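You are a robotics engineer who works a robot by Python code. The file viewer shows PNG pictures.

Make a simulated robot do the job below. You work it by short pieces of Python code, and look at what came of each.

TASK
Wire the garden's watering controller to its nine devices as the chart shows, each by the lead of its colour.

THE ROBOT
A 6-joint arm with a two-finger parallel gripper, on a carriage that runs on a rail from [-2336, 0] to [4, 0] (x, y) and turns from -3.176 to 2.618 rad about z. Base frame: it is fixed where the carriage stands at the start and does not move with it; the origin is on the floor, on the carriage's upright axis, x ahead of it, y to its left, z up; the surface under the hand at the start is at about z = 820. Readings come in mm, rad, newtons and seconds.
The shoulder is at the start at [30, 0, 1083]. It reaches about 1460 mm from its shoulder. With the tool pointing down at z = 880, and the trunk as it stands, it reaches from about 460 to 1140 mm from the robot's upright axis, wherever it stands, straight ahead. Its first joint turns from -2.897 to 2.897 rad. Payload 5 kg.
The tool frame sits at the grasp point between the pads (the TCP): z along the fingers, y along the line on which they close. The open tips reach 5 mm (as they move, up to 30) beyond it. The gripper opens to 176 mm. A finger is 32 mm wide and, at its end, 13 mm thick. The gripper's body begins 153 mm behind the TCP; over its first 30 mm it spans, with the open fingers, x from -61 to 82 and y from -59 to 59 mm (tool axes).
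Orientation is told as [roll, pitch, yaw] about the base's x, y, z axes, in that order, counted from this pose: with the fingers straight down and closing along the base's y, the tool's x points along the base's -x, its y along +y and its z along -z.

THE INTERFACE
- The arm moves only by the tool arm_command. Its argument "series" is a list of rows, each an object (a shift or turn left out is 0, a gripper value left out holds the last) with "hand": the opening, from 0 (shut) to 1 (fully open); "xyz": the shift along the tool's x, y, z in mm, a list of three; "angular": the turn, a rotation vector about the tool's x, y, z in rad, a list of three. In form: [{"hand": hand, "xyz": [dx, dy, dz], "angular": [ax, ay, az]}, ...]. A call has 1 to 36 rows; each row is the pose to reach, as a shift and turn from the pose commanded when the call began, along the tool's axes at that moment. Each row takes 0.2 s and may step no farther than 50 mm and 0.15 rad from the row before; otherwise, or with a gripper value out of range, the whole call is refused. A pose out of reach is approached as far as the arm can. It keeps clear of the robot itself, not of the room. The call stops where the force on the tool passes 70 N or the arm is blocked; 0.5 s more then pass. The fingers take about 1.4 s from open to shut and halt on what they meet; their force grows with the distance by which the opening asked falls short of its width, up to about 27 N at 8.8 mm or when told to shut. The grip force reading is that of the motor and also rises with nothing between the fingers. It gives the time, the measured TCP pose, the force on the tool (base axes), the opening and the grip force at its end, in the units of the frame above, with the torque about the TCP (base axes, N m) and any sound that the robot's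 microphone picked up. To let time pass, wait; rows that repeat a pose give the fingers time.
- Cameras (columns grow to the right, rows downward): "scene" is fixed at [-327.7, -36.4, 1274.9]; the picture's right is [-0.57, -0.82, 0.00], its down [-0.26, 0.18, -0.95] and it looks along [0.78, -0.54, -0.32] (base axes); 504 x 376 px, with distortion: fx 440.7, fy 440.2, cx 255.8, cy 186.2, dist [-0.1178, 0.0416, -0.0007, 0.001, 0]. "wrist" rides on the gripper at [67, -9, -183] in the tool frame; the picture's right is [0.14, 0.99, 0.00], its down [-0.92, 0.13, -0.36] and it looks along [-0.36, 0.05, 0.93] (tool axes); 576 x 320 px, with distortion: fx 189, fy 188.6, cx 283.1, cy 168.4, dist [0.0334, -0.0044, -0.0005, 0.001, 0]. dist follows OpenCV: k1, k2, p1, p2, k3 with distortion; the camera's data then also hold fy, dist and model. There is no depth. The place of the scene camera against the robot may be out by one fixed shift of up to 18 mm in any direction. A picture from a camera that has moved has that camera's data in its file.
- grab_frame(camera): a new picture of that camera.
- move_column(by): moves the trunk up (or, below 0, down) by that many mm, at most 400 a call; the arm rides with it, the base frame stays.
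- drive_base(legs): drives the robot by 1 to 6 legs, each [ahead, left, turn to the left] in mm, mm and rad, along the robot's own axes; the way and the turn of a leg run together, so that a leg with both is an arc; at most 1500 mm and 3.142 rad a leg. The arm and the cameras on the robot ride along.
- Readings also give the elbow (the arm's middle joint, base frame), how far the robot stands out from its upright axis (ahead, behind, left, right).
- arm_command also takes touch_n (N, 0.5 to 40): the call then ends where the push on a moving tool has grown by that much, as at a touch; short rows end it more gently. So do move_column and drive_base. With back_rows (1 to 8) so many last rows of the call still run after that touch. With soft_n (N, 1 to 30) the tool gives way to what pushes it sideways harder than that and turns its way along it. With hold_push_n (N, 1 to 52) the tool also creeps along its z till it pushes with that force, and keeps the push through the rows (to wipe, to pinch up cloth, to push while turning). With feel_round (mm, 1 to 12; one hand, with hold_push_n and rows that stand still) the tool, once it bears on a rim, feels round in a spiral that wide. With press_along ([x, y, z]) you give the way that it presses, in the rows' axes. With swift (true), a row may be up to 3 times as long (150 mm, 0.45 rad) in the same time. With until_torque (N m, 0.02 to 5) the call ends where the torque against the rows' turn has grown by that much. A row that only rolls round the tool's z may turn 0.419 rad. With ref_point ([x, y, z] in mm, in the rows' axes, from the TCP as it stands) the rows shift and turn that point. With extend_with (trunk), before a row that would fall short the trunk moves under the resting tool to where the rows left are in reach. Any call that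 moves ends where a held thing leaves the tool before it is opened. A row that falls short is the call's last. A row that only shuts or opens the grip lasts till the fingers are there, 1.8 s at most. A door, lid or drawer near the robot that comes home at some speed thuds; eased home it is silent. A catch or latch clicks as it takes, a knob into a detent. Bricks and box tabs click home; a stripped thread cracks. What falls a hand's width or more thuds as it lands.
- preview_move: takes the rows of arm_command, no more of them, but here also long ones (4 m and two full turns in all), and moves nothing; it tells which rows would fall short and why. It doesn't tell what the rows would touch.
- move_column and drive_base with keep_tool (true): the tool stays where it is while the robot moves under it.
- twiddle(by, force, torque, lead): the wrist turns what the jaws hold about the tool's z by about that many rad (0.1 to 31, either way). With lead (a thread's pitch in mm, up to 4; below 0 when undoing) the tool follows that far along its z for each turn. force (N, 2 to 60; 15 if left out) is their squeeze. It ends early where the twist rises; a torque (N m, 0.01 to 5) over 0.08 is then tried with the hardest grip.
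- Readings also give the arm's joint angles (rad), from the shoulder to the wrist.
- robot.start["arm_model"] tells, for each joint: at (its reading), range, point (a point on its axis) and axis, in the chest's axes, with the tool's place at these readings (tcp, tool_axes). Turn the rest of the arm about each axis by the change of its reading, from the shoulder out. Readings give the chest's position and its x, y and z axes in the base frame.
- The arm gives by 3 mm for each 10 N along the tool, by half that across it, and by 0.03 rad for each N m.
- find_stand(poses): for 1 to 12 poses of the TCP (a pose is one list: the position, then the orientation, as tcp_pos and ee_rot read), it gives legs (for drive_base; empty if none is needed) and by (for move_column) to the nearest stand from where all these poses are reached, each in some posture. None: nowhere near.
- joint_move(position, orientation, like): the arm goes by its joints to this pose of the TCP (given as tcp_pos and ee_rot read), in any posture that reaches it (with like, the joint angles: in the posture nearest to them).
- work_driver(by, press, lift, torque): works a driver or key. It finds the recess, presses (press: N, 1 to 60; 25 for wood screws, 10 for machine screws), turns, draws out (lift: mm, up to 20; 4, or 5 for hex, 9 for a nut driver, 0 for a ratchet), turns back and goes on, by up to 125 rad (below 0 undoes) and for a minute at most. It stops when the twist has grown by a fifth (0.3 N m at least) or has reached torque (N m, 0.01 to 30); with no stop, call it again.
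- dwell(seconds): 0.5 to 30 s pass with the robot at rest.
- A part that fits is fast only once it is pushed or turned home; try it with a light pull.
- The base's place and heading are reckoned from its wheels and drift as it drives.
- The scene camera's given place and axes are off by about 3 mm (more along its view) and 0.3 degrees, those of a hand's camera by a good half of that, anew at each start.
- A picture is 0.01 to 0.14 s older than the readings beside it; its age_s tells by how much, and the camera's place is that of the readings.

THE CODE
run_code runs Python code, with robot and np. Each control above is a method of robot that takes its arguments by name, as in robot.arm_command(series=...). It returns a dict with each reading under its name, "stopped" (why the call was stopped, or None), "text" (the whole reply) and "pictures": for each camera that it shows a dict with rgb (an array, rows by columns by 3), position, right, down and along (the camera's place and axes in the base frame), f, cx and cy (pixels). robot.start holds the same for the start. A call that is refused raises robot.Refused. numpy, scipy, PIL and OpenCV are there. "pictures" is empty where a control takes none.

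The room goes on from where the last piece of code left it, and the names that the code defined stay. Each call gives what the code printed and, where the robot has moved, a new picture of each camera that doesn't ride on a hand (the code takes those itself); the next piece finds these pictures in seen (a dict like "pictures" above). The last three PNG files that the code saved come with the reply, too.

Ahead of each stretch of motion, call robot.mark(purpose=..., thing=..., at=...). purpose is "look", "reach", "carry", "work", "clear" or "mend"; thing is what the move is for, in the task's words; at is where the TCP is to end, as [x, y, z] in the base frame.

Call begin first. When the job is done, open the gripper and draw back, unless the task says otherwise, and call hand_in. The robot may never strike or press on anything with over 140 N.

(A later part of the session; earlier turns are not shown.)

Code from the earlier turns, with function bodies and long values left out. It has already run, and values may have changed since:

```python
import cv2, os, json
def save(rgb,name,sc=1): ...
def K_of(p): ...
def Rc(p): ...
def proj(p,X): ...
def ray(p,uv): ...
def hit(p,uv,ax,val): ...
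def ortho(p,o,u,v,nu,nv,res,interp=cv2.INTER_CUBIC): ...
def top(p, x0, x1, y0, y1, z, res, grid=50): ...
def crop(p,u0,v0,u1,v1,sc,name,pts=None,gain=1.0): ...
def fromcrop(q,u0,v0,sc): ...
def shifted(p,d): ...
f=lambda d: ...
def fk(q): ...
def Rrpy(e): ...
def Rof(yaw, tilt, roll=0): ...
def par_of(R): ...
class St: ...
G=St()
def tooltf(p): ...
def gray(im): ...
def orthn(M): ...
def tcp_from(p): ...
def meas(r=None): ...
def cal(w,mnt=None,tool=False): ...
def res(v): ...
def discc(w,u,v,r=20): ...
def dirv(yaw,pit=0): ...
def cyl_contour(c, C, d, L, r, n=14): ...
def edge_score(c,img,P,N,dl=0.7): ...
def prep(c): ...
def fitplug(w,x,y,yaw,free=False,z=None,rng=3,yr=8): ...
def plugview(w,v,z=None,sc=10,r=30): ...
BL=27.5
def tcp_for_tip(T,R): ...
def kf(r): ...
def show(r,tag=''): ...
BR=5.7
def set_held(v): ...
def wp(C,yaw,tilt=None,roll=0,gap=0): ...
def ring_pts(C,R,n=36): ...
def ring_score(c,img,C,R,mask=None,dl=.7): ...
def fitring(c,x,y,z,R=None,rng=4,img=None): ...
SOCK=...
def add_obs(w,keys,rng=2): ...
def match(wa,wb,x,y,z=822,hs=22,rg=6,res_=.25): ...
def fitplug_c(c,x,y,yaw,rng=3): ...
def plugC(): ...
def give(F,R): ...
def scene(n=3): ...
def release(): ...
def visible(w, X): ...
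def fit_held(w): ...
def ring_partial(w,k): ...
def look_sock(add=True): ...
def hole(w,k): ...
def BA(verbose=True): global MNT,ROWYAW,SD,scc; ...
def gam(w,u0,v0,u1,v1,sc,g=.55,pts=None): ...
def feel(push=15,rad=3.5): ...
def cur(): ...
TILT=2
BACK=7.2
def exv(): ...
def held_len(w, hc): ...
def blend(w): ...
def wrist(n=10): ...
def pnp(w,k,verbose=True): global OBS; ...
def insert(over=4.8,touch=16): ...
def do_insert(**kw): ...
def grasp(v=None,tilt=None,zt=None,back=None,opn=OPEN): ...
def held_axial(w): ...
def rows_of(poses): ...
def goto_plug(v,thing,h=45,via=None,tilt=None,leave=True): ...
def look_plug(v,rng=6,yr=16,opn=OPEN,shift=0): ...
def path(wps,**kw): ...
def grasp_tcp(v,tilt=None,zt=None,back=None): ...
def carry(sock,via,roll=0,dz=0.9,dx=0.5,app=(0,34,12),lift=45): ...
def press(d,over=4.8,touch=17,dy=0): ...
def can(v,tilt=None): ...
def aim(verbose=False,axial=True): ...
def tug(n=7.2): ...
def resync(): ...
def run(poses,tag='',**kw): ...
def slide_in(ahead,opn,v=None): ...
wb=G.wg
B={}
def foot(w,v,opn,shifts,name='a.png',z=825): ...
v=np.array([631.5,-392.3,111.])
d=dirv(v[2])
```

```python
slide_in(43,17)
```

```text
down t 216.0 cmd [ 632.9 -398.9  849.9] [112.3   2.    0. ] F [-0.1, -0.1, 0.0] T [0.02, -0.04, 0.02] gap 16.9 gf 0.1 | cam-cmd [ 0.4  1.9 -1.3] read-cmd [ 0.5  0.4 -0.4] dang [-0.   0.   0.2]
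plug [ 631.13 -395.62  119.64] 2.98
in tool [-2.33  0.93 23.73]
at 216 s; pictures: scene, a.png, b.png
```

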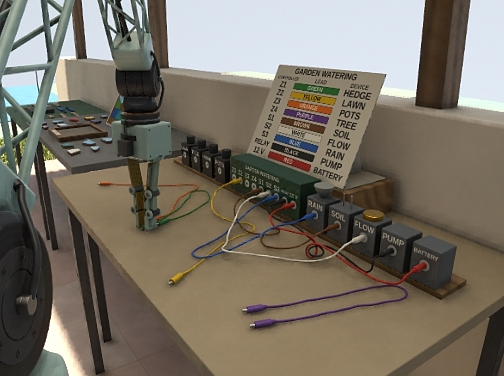

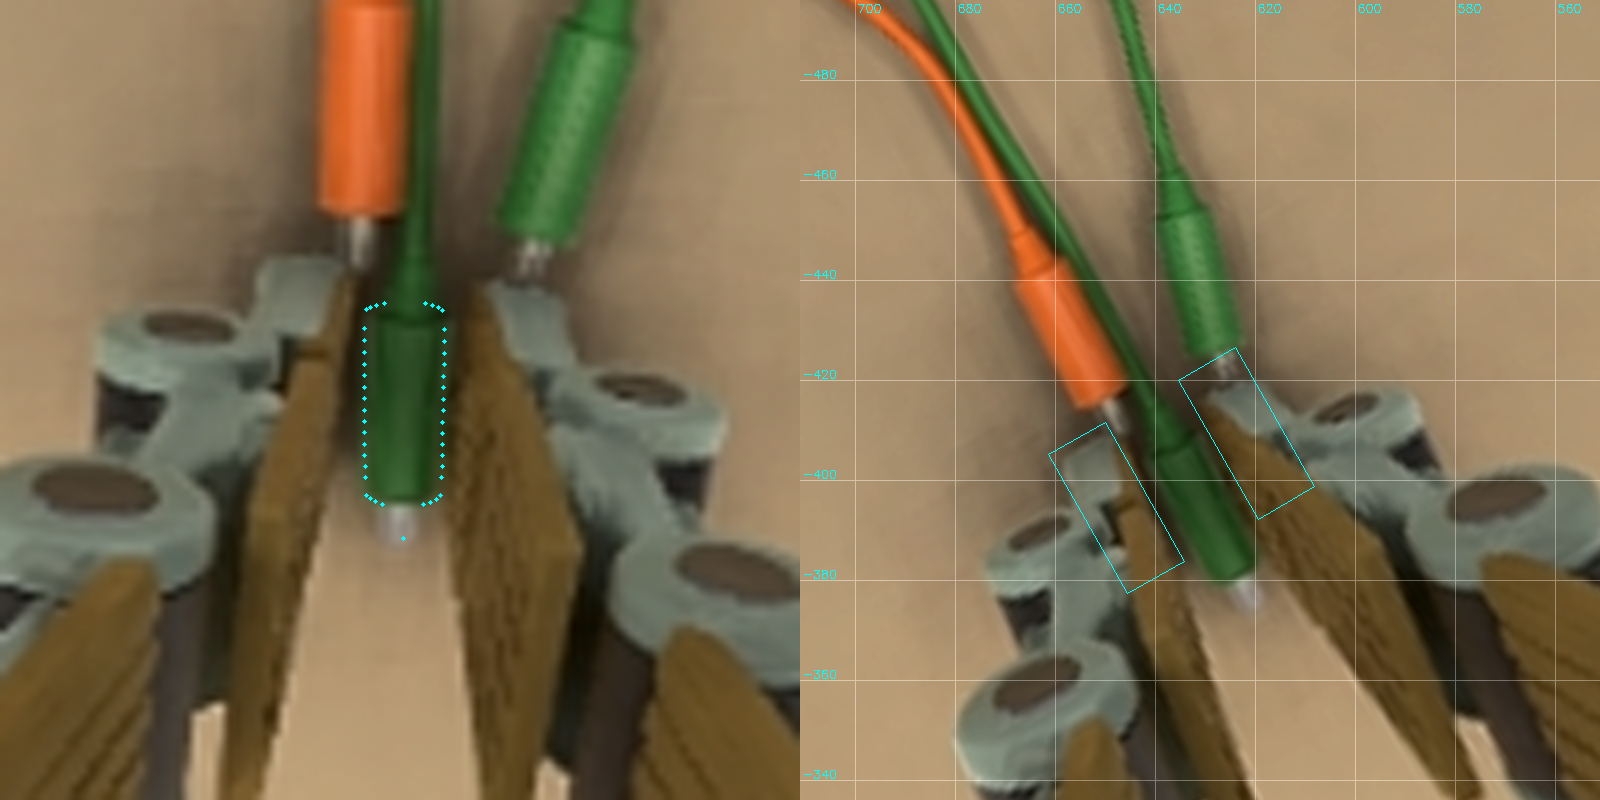

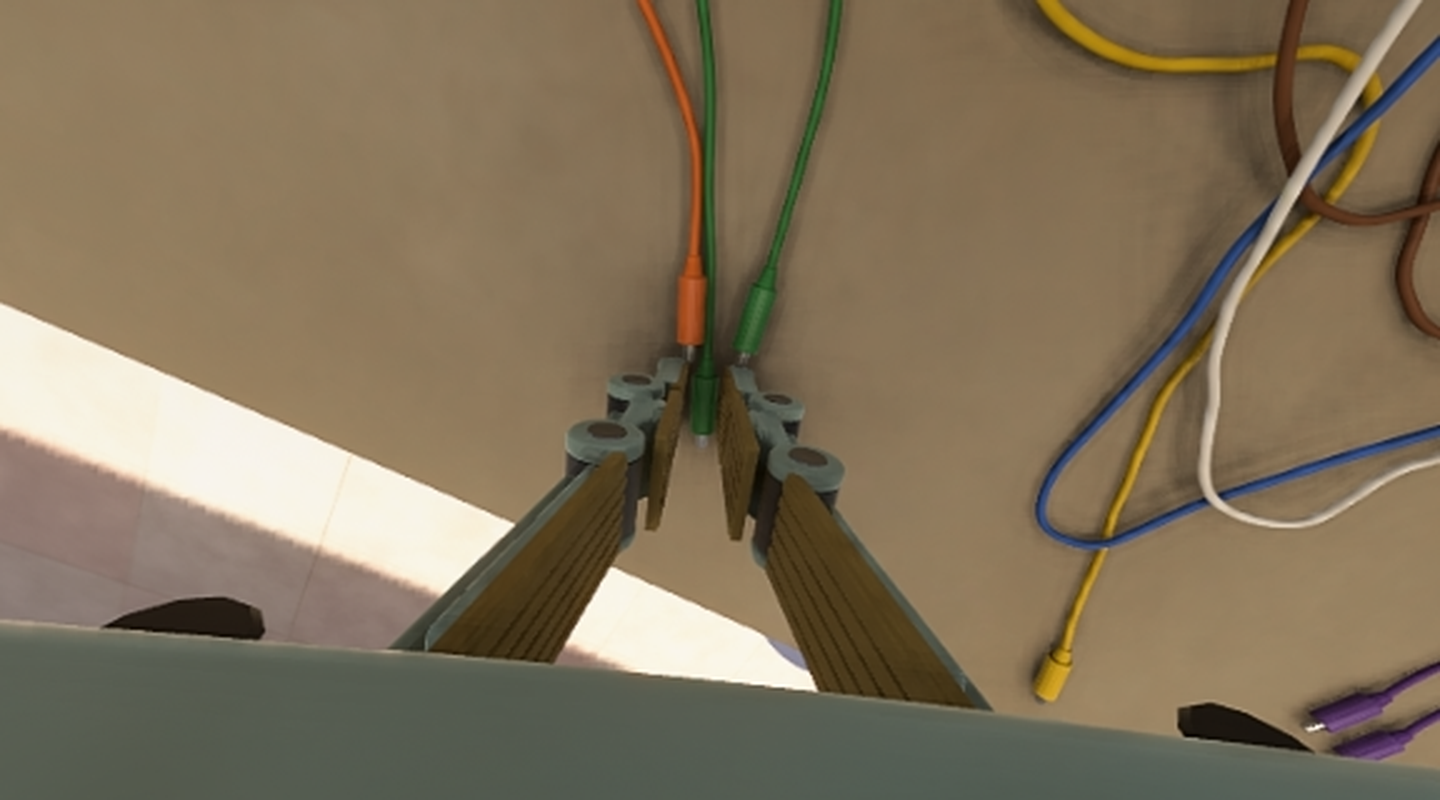

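```python
d=dirv(116); p=G.p+G.R@[0,1.4,0]-5.0*d; p[2]=850.3
robot.mark(purpose='reach',thing=G.thing,at=list(p))
Rn=Rof(116,TILT)
run([(G.p+G.R@[0,1.4,0]-1.5*d,Rof(115,TILT),17),(p,Rn,17),(p,Rn,0)],'shut')
w=wrist(); G.wg=w; G.tilt=TILT; G.hd=exv(); G.hc=np.array([-6.5,0,24.3]); held_axial(w); print(G.hc,w['tcp'])
c=cal(w,tool=True); save(gam(w,250,110,305,208,9,.7,pts=proj(c,cyl_contour(c,G.hc,exv(),BL,BR,4)[0])),'c.png'); save(w['rgb'],'b.png',2.5)
```

```text
shut t 217.8 cmd [ 633.6 -403.5  850.3] [116.   2.   0.] F [0.8, 0.0, 0.7] T [-0.02, -0.01, 0.03] gap 12.0 gf 27.0 | cam-cmd [-0.3  1.  -0.5] read-cmd [-1.1  1.3  0.5] dang [ 0.  -0.1  0.1]
axial shift 0.0 ends (front,rear) [ 0.2  -0.06]
[-6.5  0.  24.3] [ 633.10966412 -402.71692235  850.29250397]
at 218 s; pictures: scene, c.png, b.png
```

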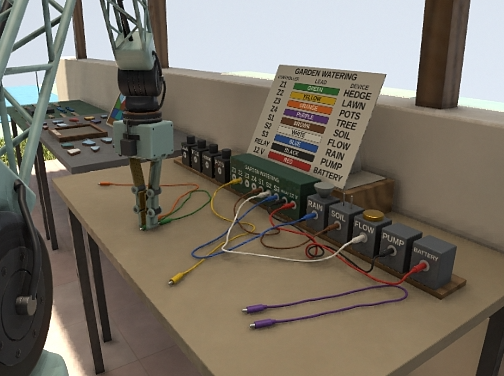

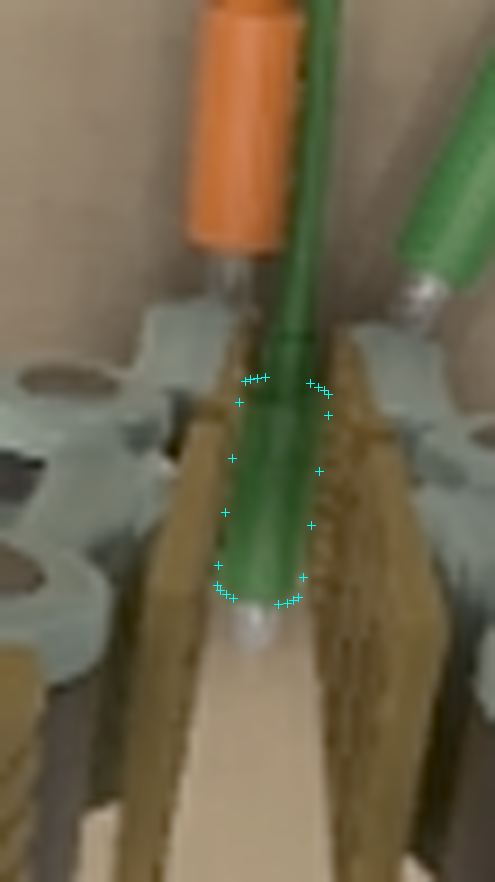

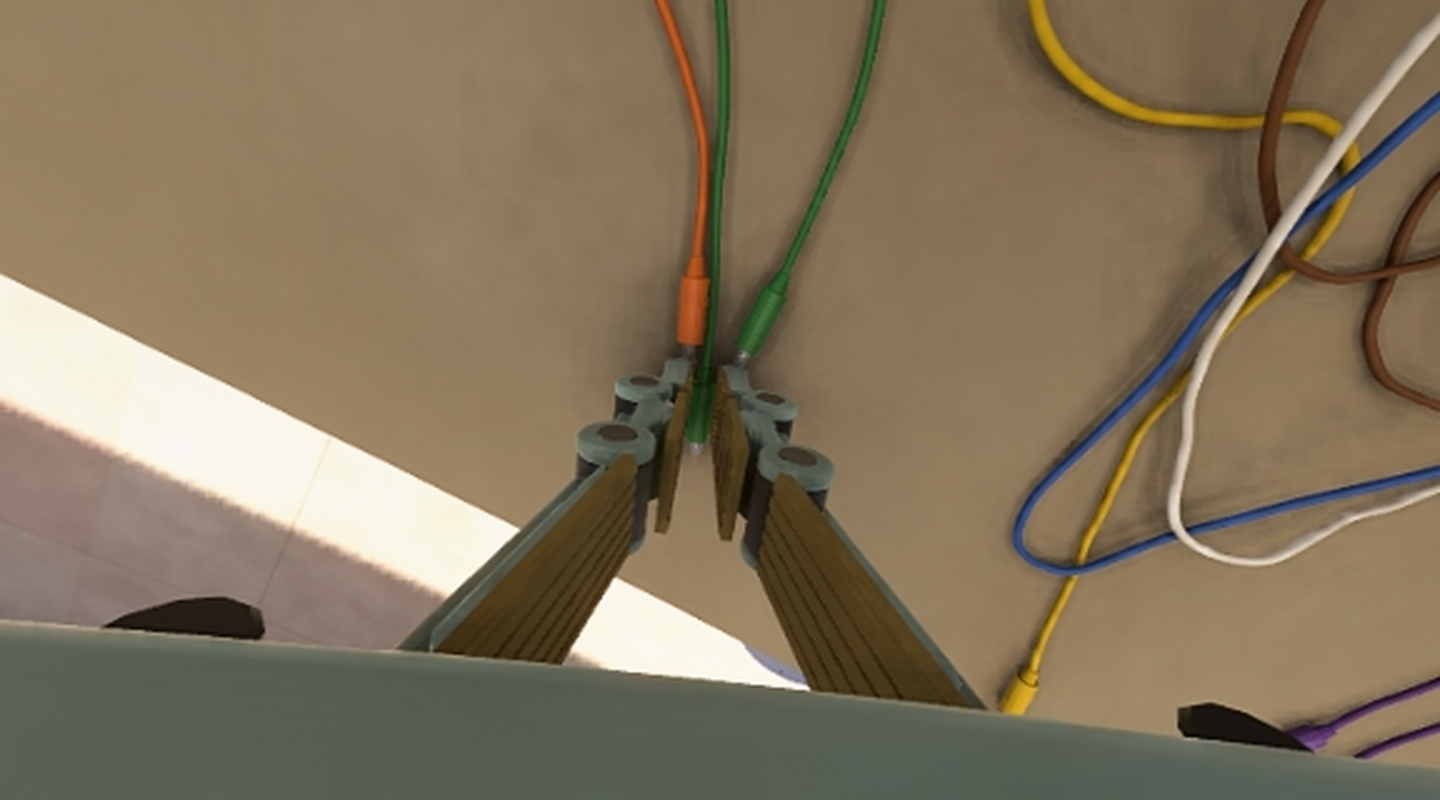

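```python
carry('Z1',[(690,-510,950,10)],app=(0,28,24),lift=55); aim()
s=scene(); crop(s,80,140,300,290,7,'c.png',gain=1.3)
```

```text
30
carry t 225.8 cmd [ 720.9 -667.5  895.1] [-89.9   2.    0.1] F [-0.5, 0.2, 0.3] T [-0.06, -0.04, 0.03] gap 12.0 gf 26.8 | cam-cmd [ 0.8  0.6 -1.3] read-cmd [-0.2  0.9  0.4] dang [0.3 0.  0.3]
axial shift 0.3 ends (front,rear) [0.25 0.28]
rings ['LAWN', 'TREE', 'HEDGE', 'Z3', 'Z4', 'Z1'] view shift [ 0.2844 -0.7238  0.5552 -0.001  -0.0009  0.0007] rms 0.7
hole - pin (ray) [ -1.47 -12.11  -3.06] (rings) [ -1.72 -11.19  -0.98] (commanded) [ -0.78 -11.63  -0.56]
shift [-1.  0.  0.] dy -0.44
at 226 s; pictures: scene, a.png, b.png, c.png
```

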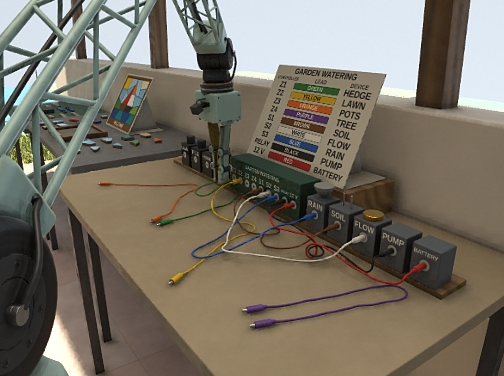

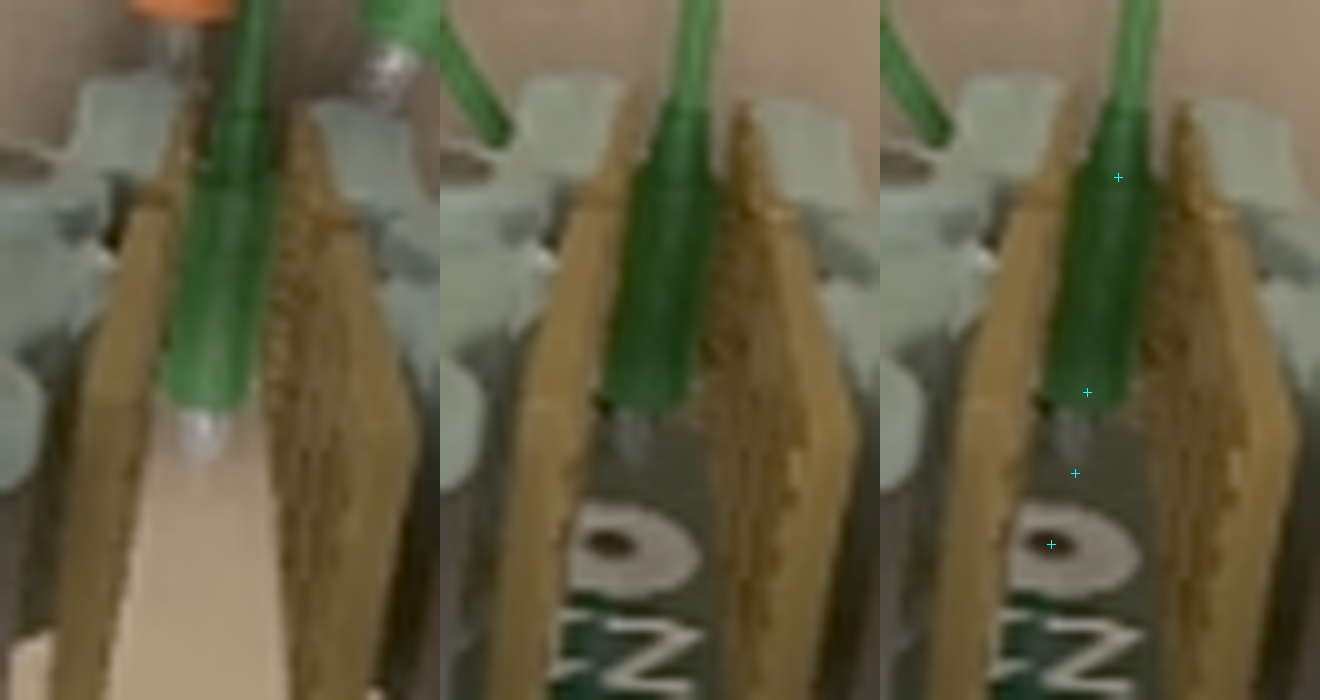

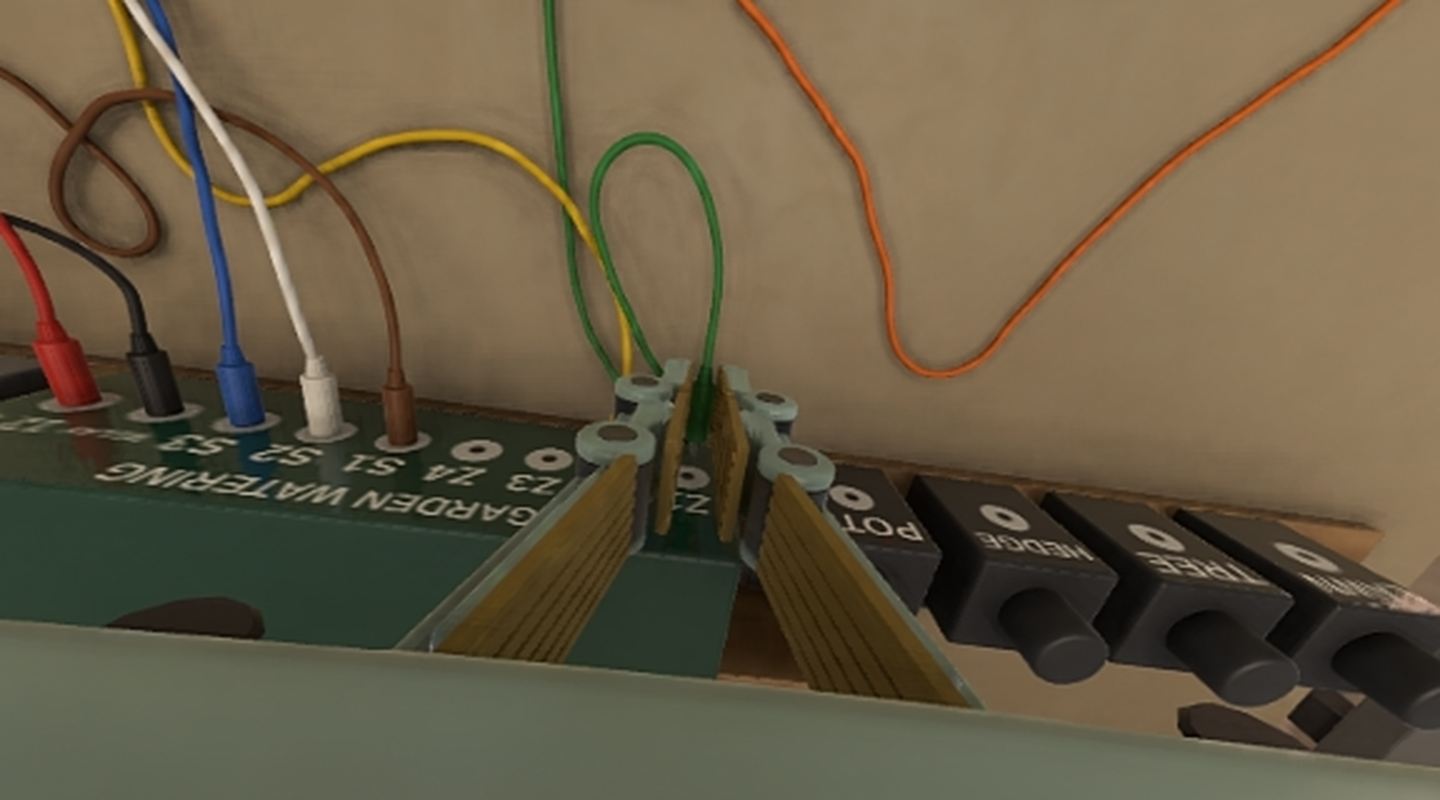

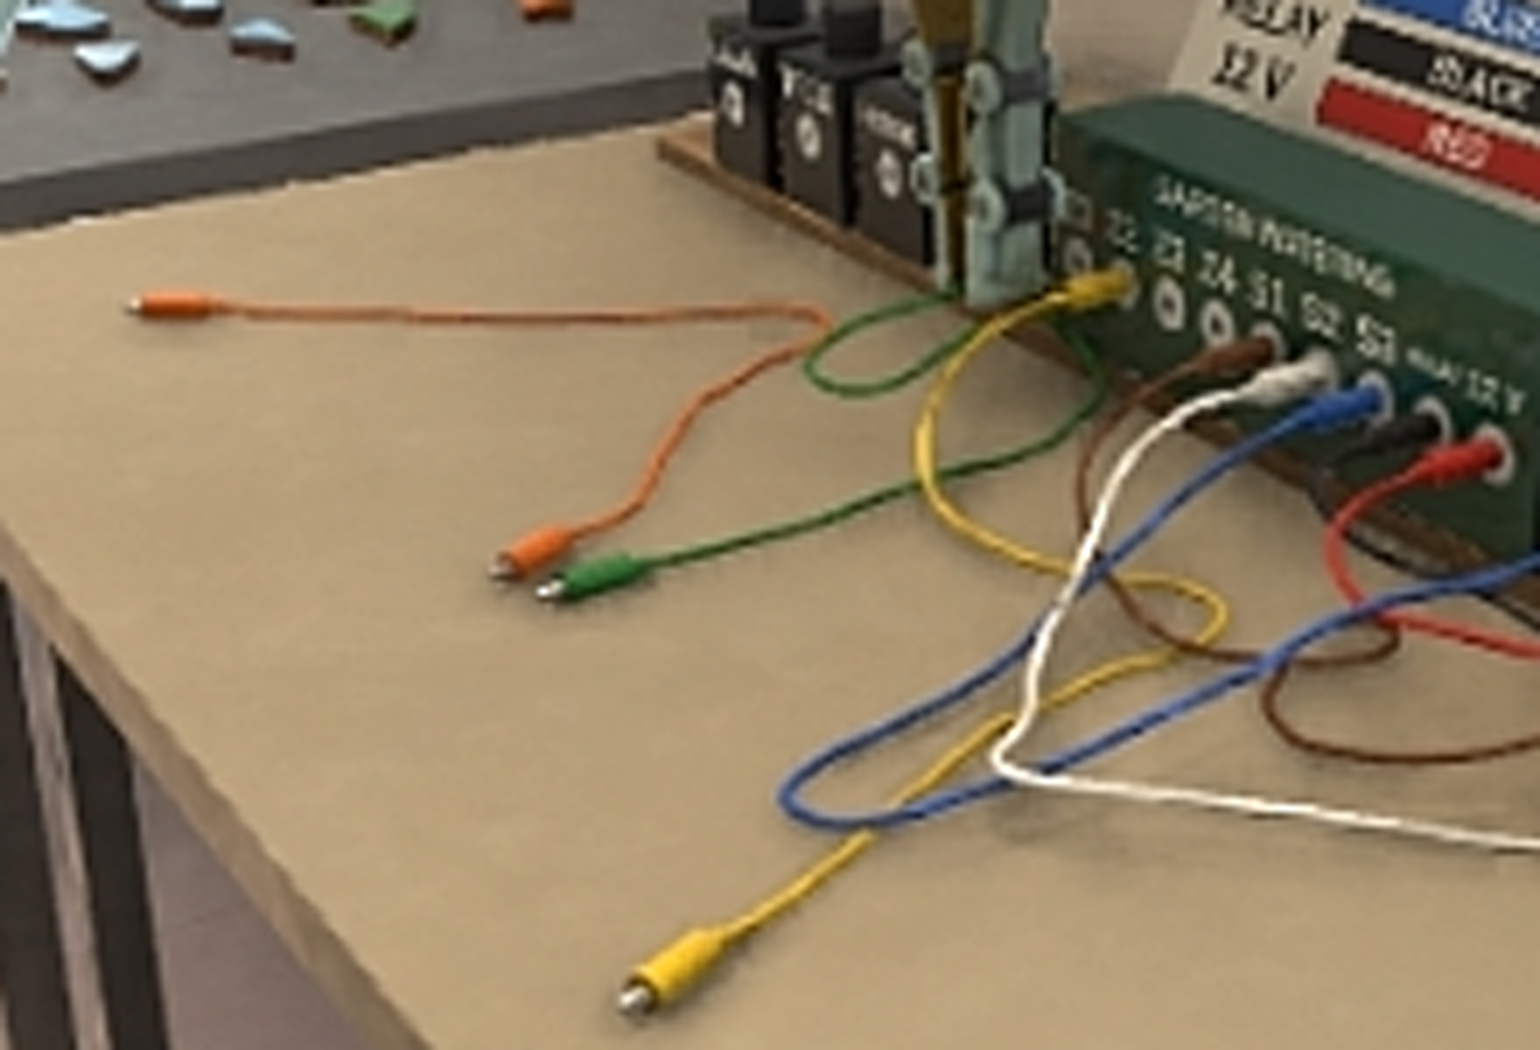

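```python
do_insert()
s=scene(); crop(s,130,160,270,250,11,'c.png',gain=1.4)
```

```text
push t 228.0 cmd [ 720.  -693.9  895.2] [-89.9   2.    0.1] F [-2.1, 14.7, 1.8] T [0.36, 0.03, -0.04] gap 11.7 gf 26.5 | cam-cmd [-1.6  4.2  0.6] read-cmd [0.9 5.6 1. ] dang [-0.1 -1.  -0.2]
   >> heard: snap
plug - socket [-0.7 15.   1.1]
pull t 228.9 cmd [ 719.6 -686.7  895.5] [-89.9   2.    0.1] F [1.5, -3.3, -1.4] T [-0.01, -0.02, 0.02] gap 11.7 gf 26.6 | cam-cmd [-0.5 -0.5 -0.3] read-cmd [ 1.2 -1.2  0.4] dang [-0.  -0.2 -0. ]
   >> mean force: [2.52, -2.67, -0.82]
plug - socket [-0.2 16.2  0.6]
HOLDS
at 229 s; pictures: scene, a.png, b.png, c.png
```

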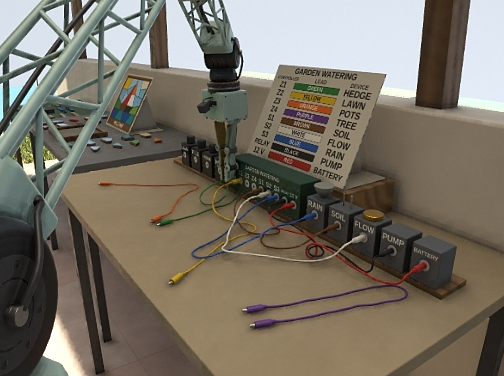

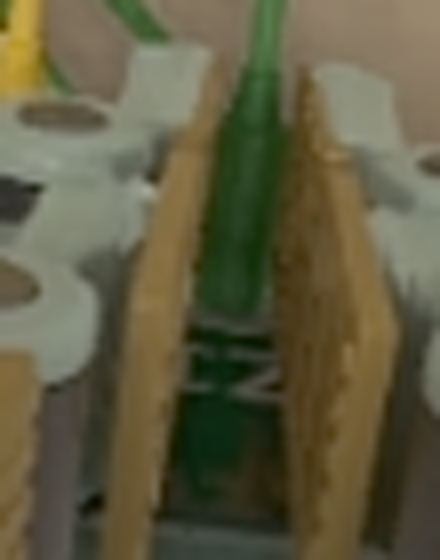

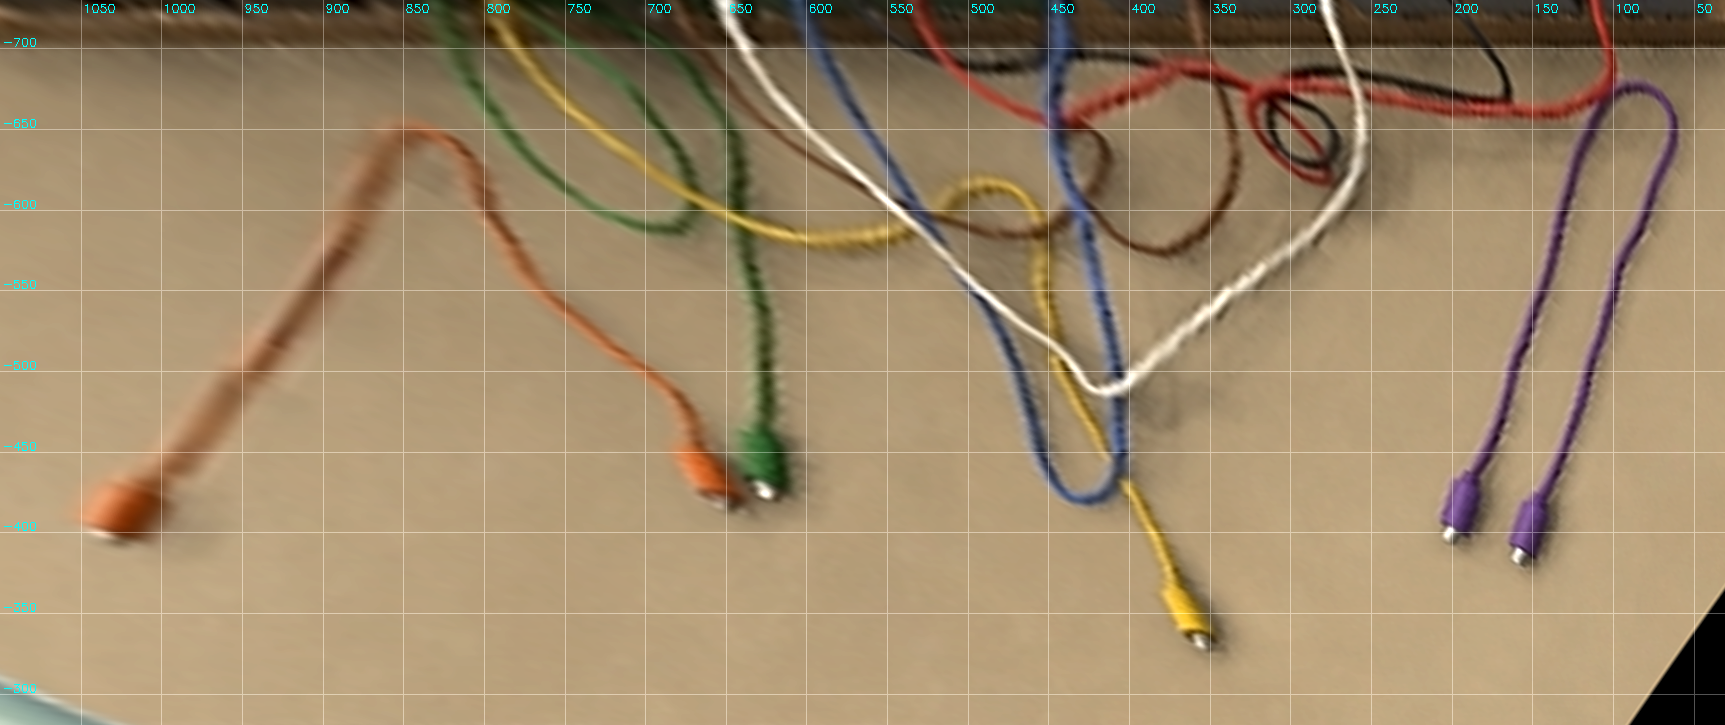

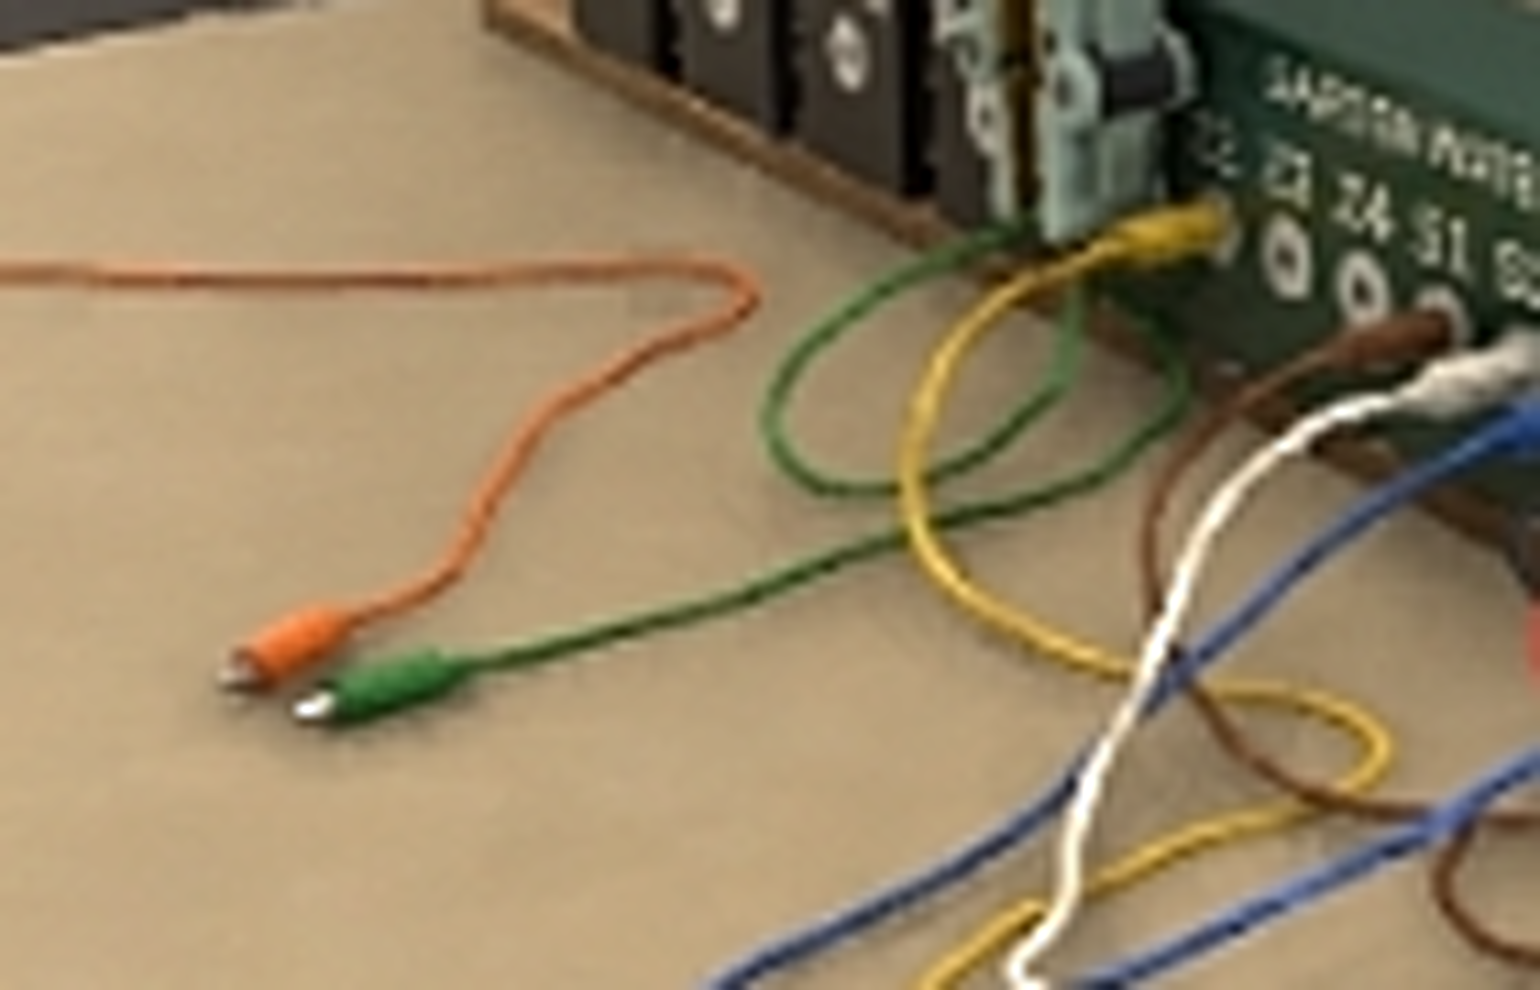

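```python
s=scene(); save(s['rgb'],'a.png',2.5); save(np.clip(top(s,30,1100,-730,-280,825,0.62,50)*1.3,0,255),'b.png'); w=wrist(); save(w['rgb'],'c.png',2.5)
```

```text
at 229 s; pictures: a.png, b.png, c.png
```

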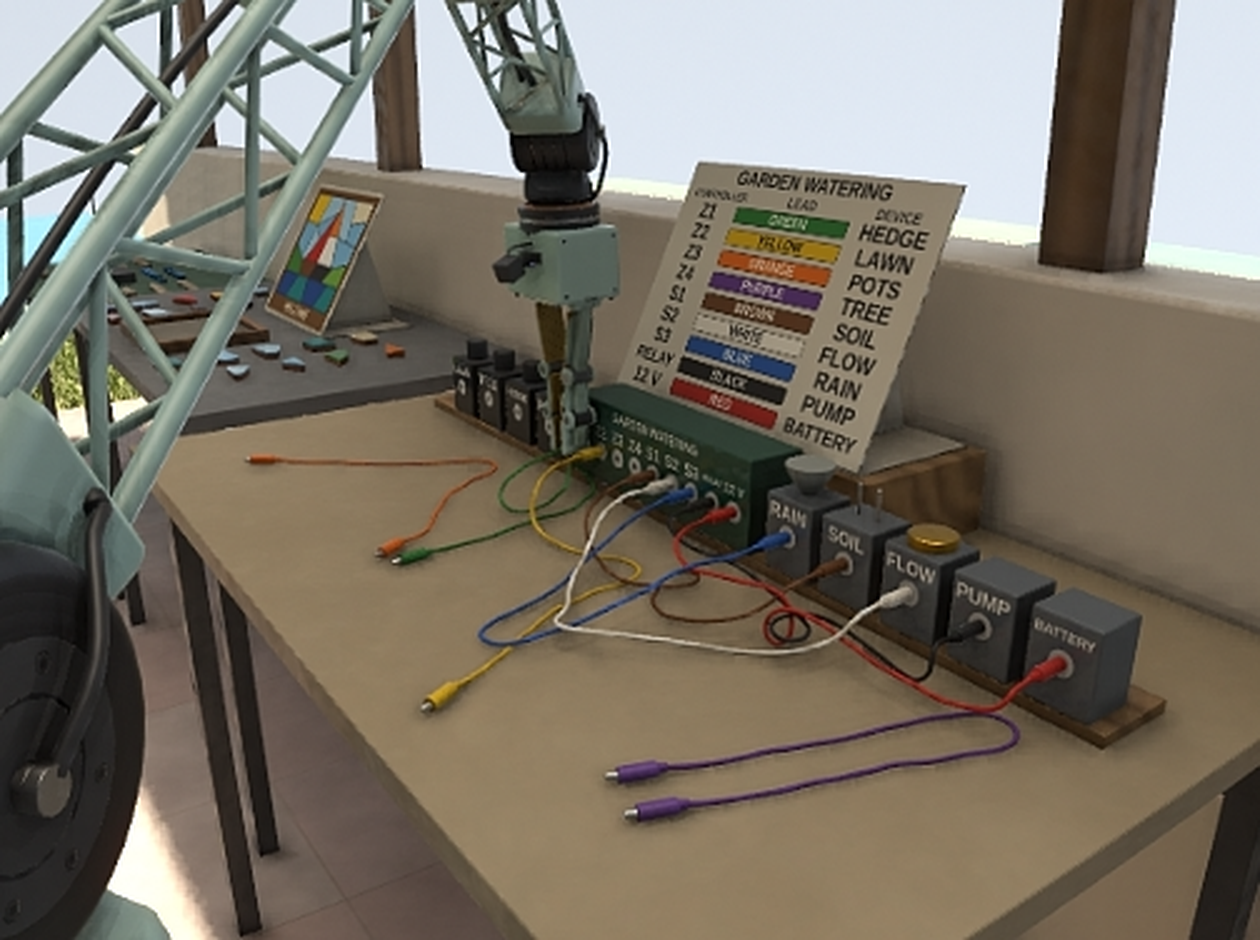

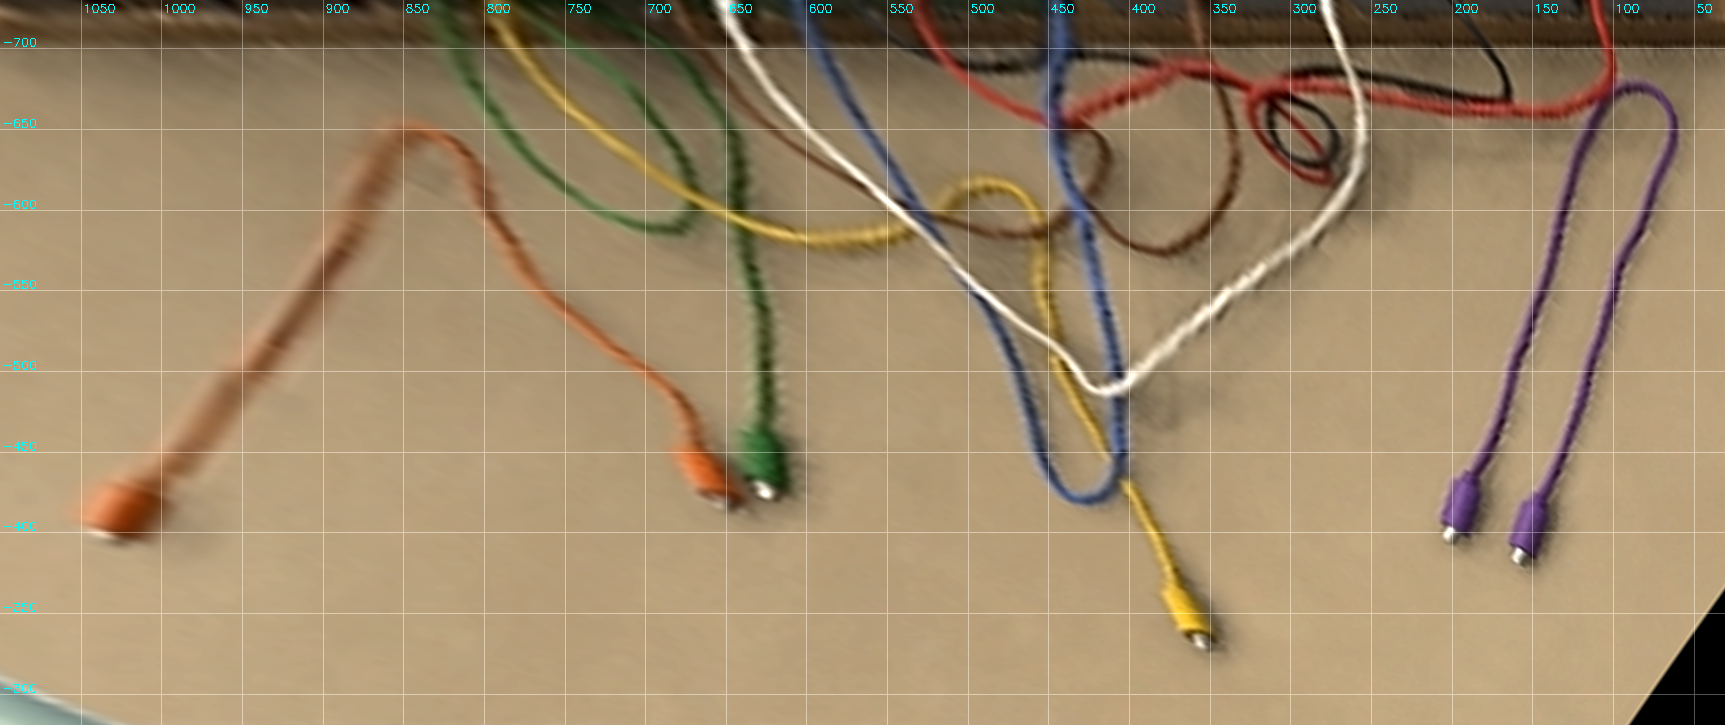

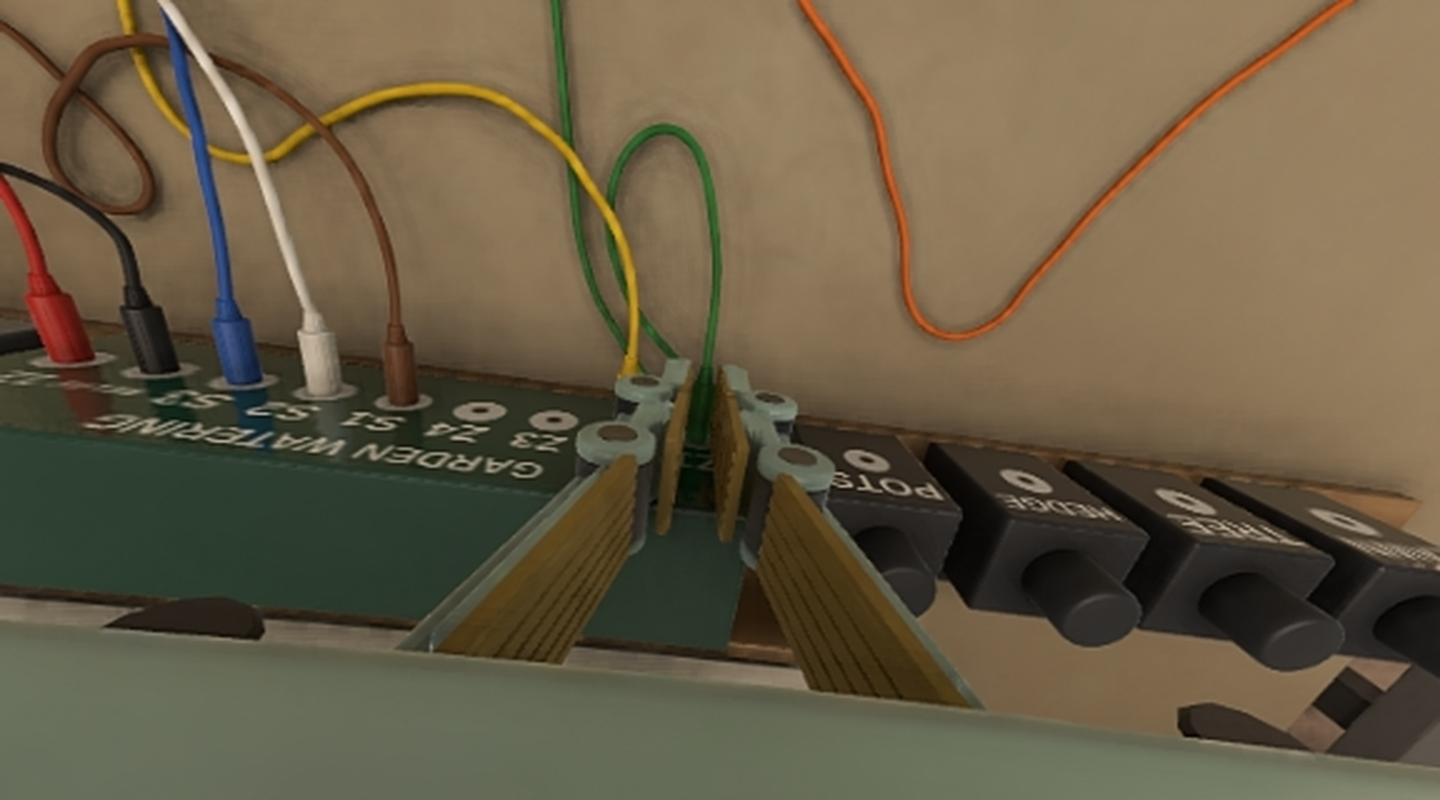

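```python
v=(628,-445,97); goto_plug(v,'green lead, second plug'); look_plug(v,opn=19)
```

```text
open t 229.9 cmd [ 719.8 -686.7  895.6] [-89.9   2.    0.1] F [0.0, -0.4, 0.1] T [0.01, 0.01, 0.03] gap 21.5 gf 0.0 | cam-cmd [ 0.8 -0.2  0.2] read-cmd [ 0.2  0.3 -0.2] dang [-0.  -0.1 -0.1]
   >> mean force: [0.7, -2.03, -0.56]
over t 235.6 cmd [ 629.4 -453.   895.4] [96.9  2.  -0. ] F [0.0, -0.3, -0.6] T [-0.02, 0.02, -0.03] gap 25.5 gf 0.1 | cam-cmd [ 0.5 -1.1 -0.7] read-cmd [0.8 1.4 0.7] dang [-0.2  0.  -0.2]
plug [ 626.07 -443.47   95.87] 3.48
at 236 s; pictures: scene, a.png, b.png
```

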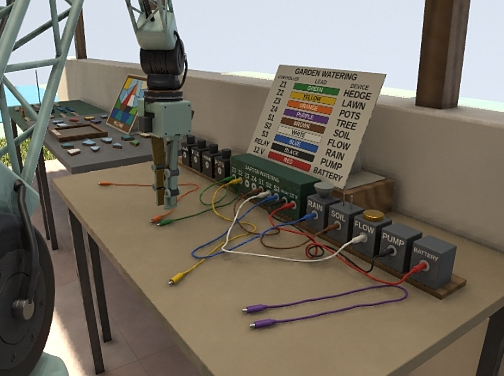

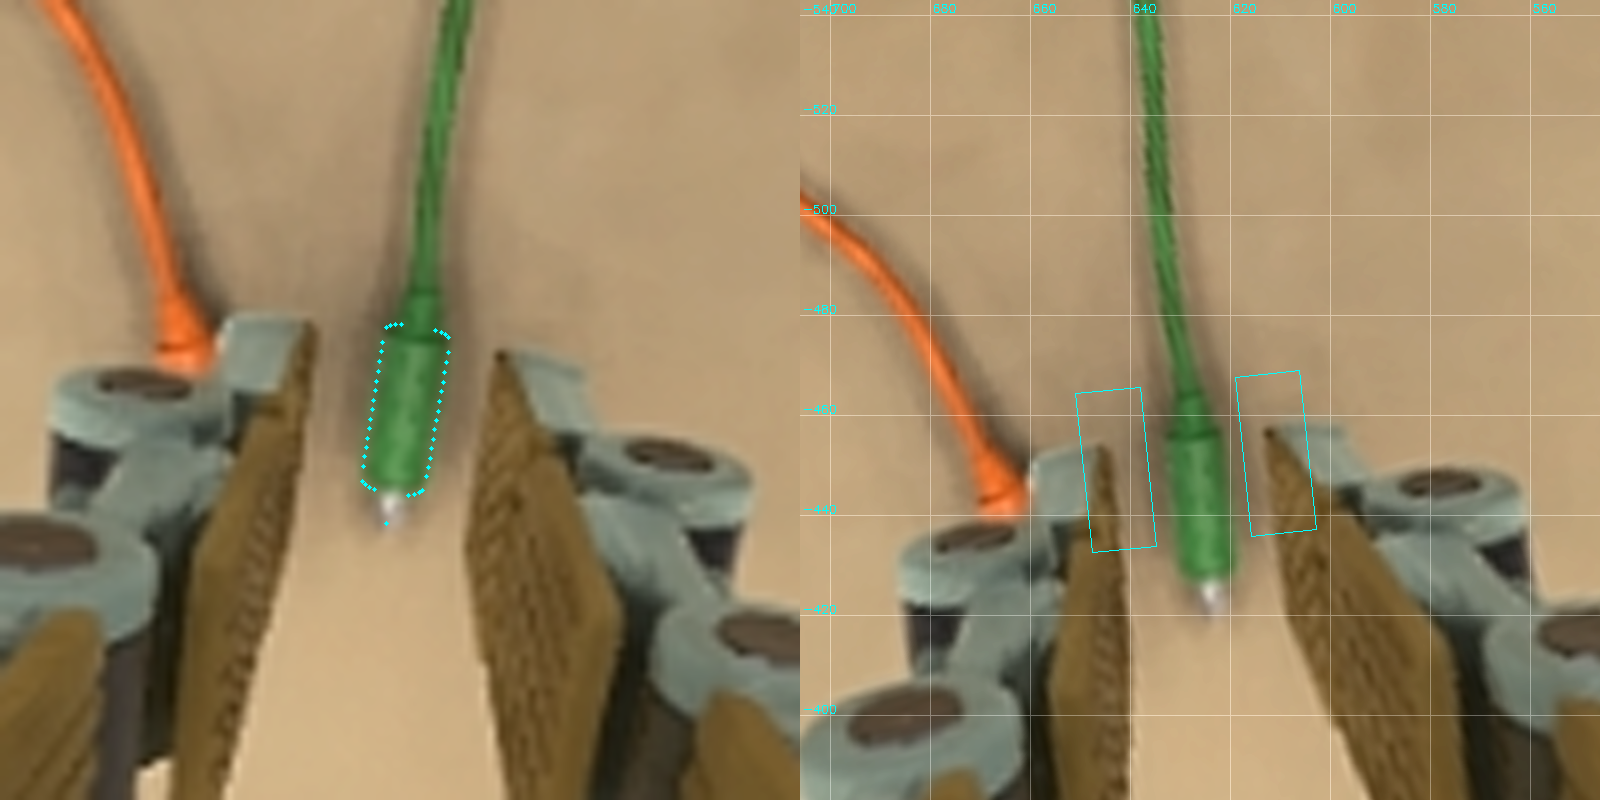

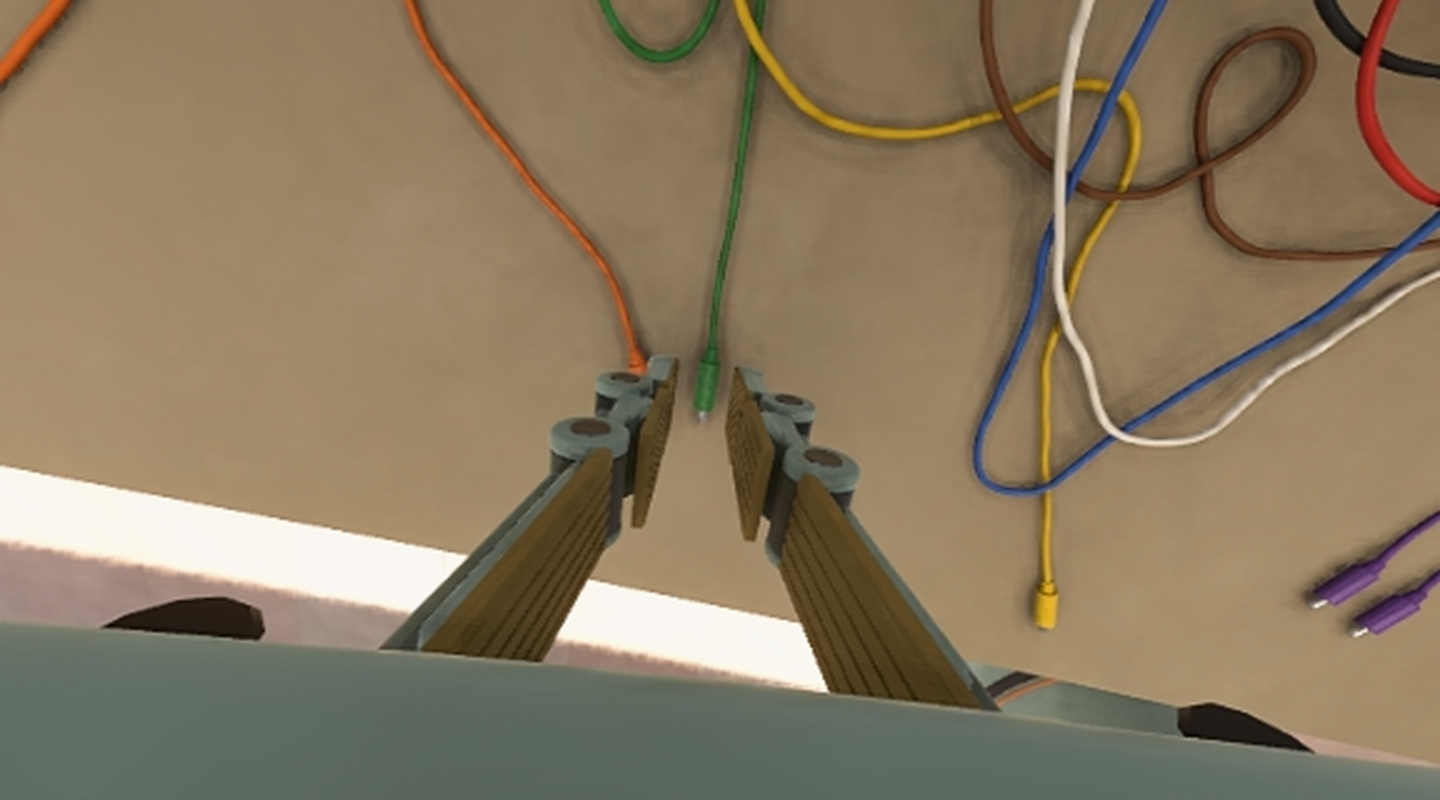

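```python
print(Rof(-90,2,10)[:,2].round(3))
for k in ['HEDGE','TREE','LAWN']:
    for roll in [0,5,10,15,20,25,30,35]:
        sg=np.sign(Rof(-90,2,10)[0,2]); R=Rof(-90,2,roll*sg); p=SOCK[k]+[0,10,0]-R@np.array([-6.5,0,24.3])
        mid=(np.array([800,-560,960.]),Rof(0,2,0),22)
        t=robot.preview_move(series=rows_of([mid,(p,R,22)]))['text']
        wr=p-R[:,2]*333
        print(k,roll*sg,'every row is in reach' in t,round(np.linalg.norm(wr-[30*np.cos(-.65),30*np.sin(-.65),1083])), t[:110] if 'every row' not in t else '')
print(G.r['joint angles'],G.r.get('chest'))
ok=grasp(opn=20); print(ok)
```

```text
[ 0.174 -0.035 -0.984]
HEDGE 0.0 True 1097 
HEDGE 5.0 True 1073 
HEDGE 10.0 True 1049 
HEDGE 15.0 True 1025 
HEDGE 20.0 True 1002 
HEDGE 25.0 True 979 
HEDGE 30.0 True 958 
HEDGE 35.0 True 938 
TREE 0.0 False 1161 would fall short: row 2 (row 2: the arm is stretched; short by 45.0 mm and 0.297 rad; no clear posture reaches
TREE 5.0 False 1136 would fall short: row 2 (row 2: the arm is stretched; short by 23.0 mm and 0.14 rad; no clear posture reaches 
TREE 10.0 True 1111 
TREE 15.0 True 1086 
TREE 20.0 True 1062 
TREE 25.0 True 1038 
TREE 30.0 True 1016 
TREE 35.0 True 995 
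LAWN 0.0 False 1227 would fall short: row 2 (row 2: the arm is stretched; short by 114.0 mm and 0.628 rad; no clear posture reache
LAWN 5.0 False 1201 would fall short: row 2 (row 2: the arm is stretched; short by 97.0 mm and 0.524 rad; no clear posture reaches
LAWN 10.0 False 1176 would fall short: row 2 (row 2: the arm is stretched; short by 73.0 mm and 0.401 rad; no clear posture reaches
LAWN 15.0 False 1150 would fall short: row 2 (row 2: the arm is stretched; short by 47.0 mm and 0.262 rad; no clear posture reaches
LAWN 20.0 False 1125 would fall short: row 2 (row 2: the arm is stretched; short by 14.0 mm and 0.07 rad; no clear posture reaches 
LAWN 25.0 True 1101 
LAWN 30.0 True 1078 
LAWN 35.0 True 1056 
[0.66, 0.658, 0.0, 1.815, 0.047, 0.695, -2.384] None
down t 237.1 cmd [ 626.3 -452.   850.3] [95.9  2.  -0. ] F [-0.7, 0.3, 0.6] T [-0.02, -0.01, -0.04] gap 19.5 gf 0.1 | cam-cmd [-0.3 -0.5 -0.6] read-cmd [-0.3 -0.4 -0. ] dang [-0.  -0.1 -0. ]
shut t 237.6 cmd [ 626.3 -452.1  850.2] [95.9  2.  -0. ] F [0.5, 0.5, -0.1] T [-0.03, 0.0, -0.02] gap 12.1 gf 26.5 | cam-cmd [-0.1 -0.5 -0.6] read-cmd [-0.2 -0.4 -0.1] dang [ 0.  -0.1 -0. ]
   >> mean force: [-0.14, -0.16, -0.35]
held [-7.36  0.   24.71] [0.45 0.36]
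True
at 238 s; pictures: scene, c.png
```

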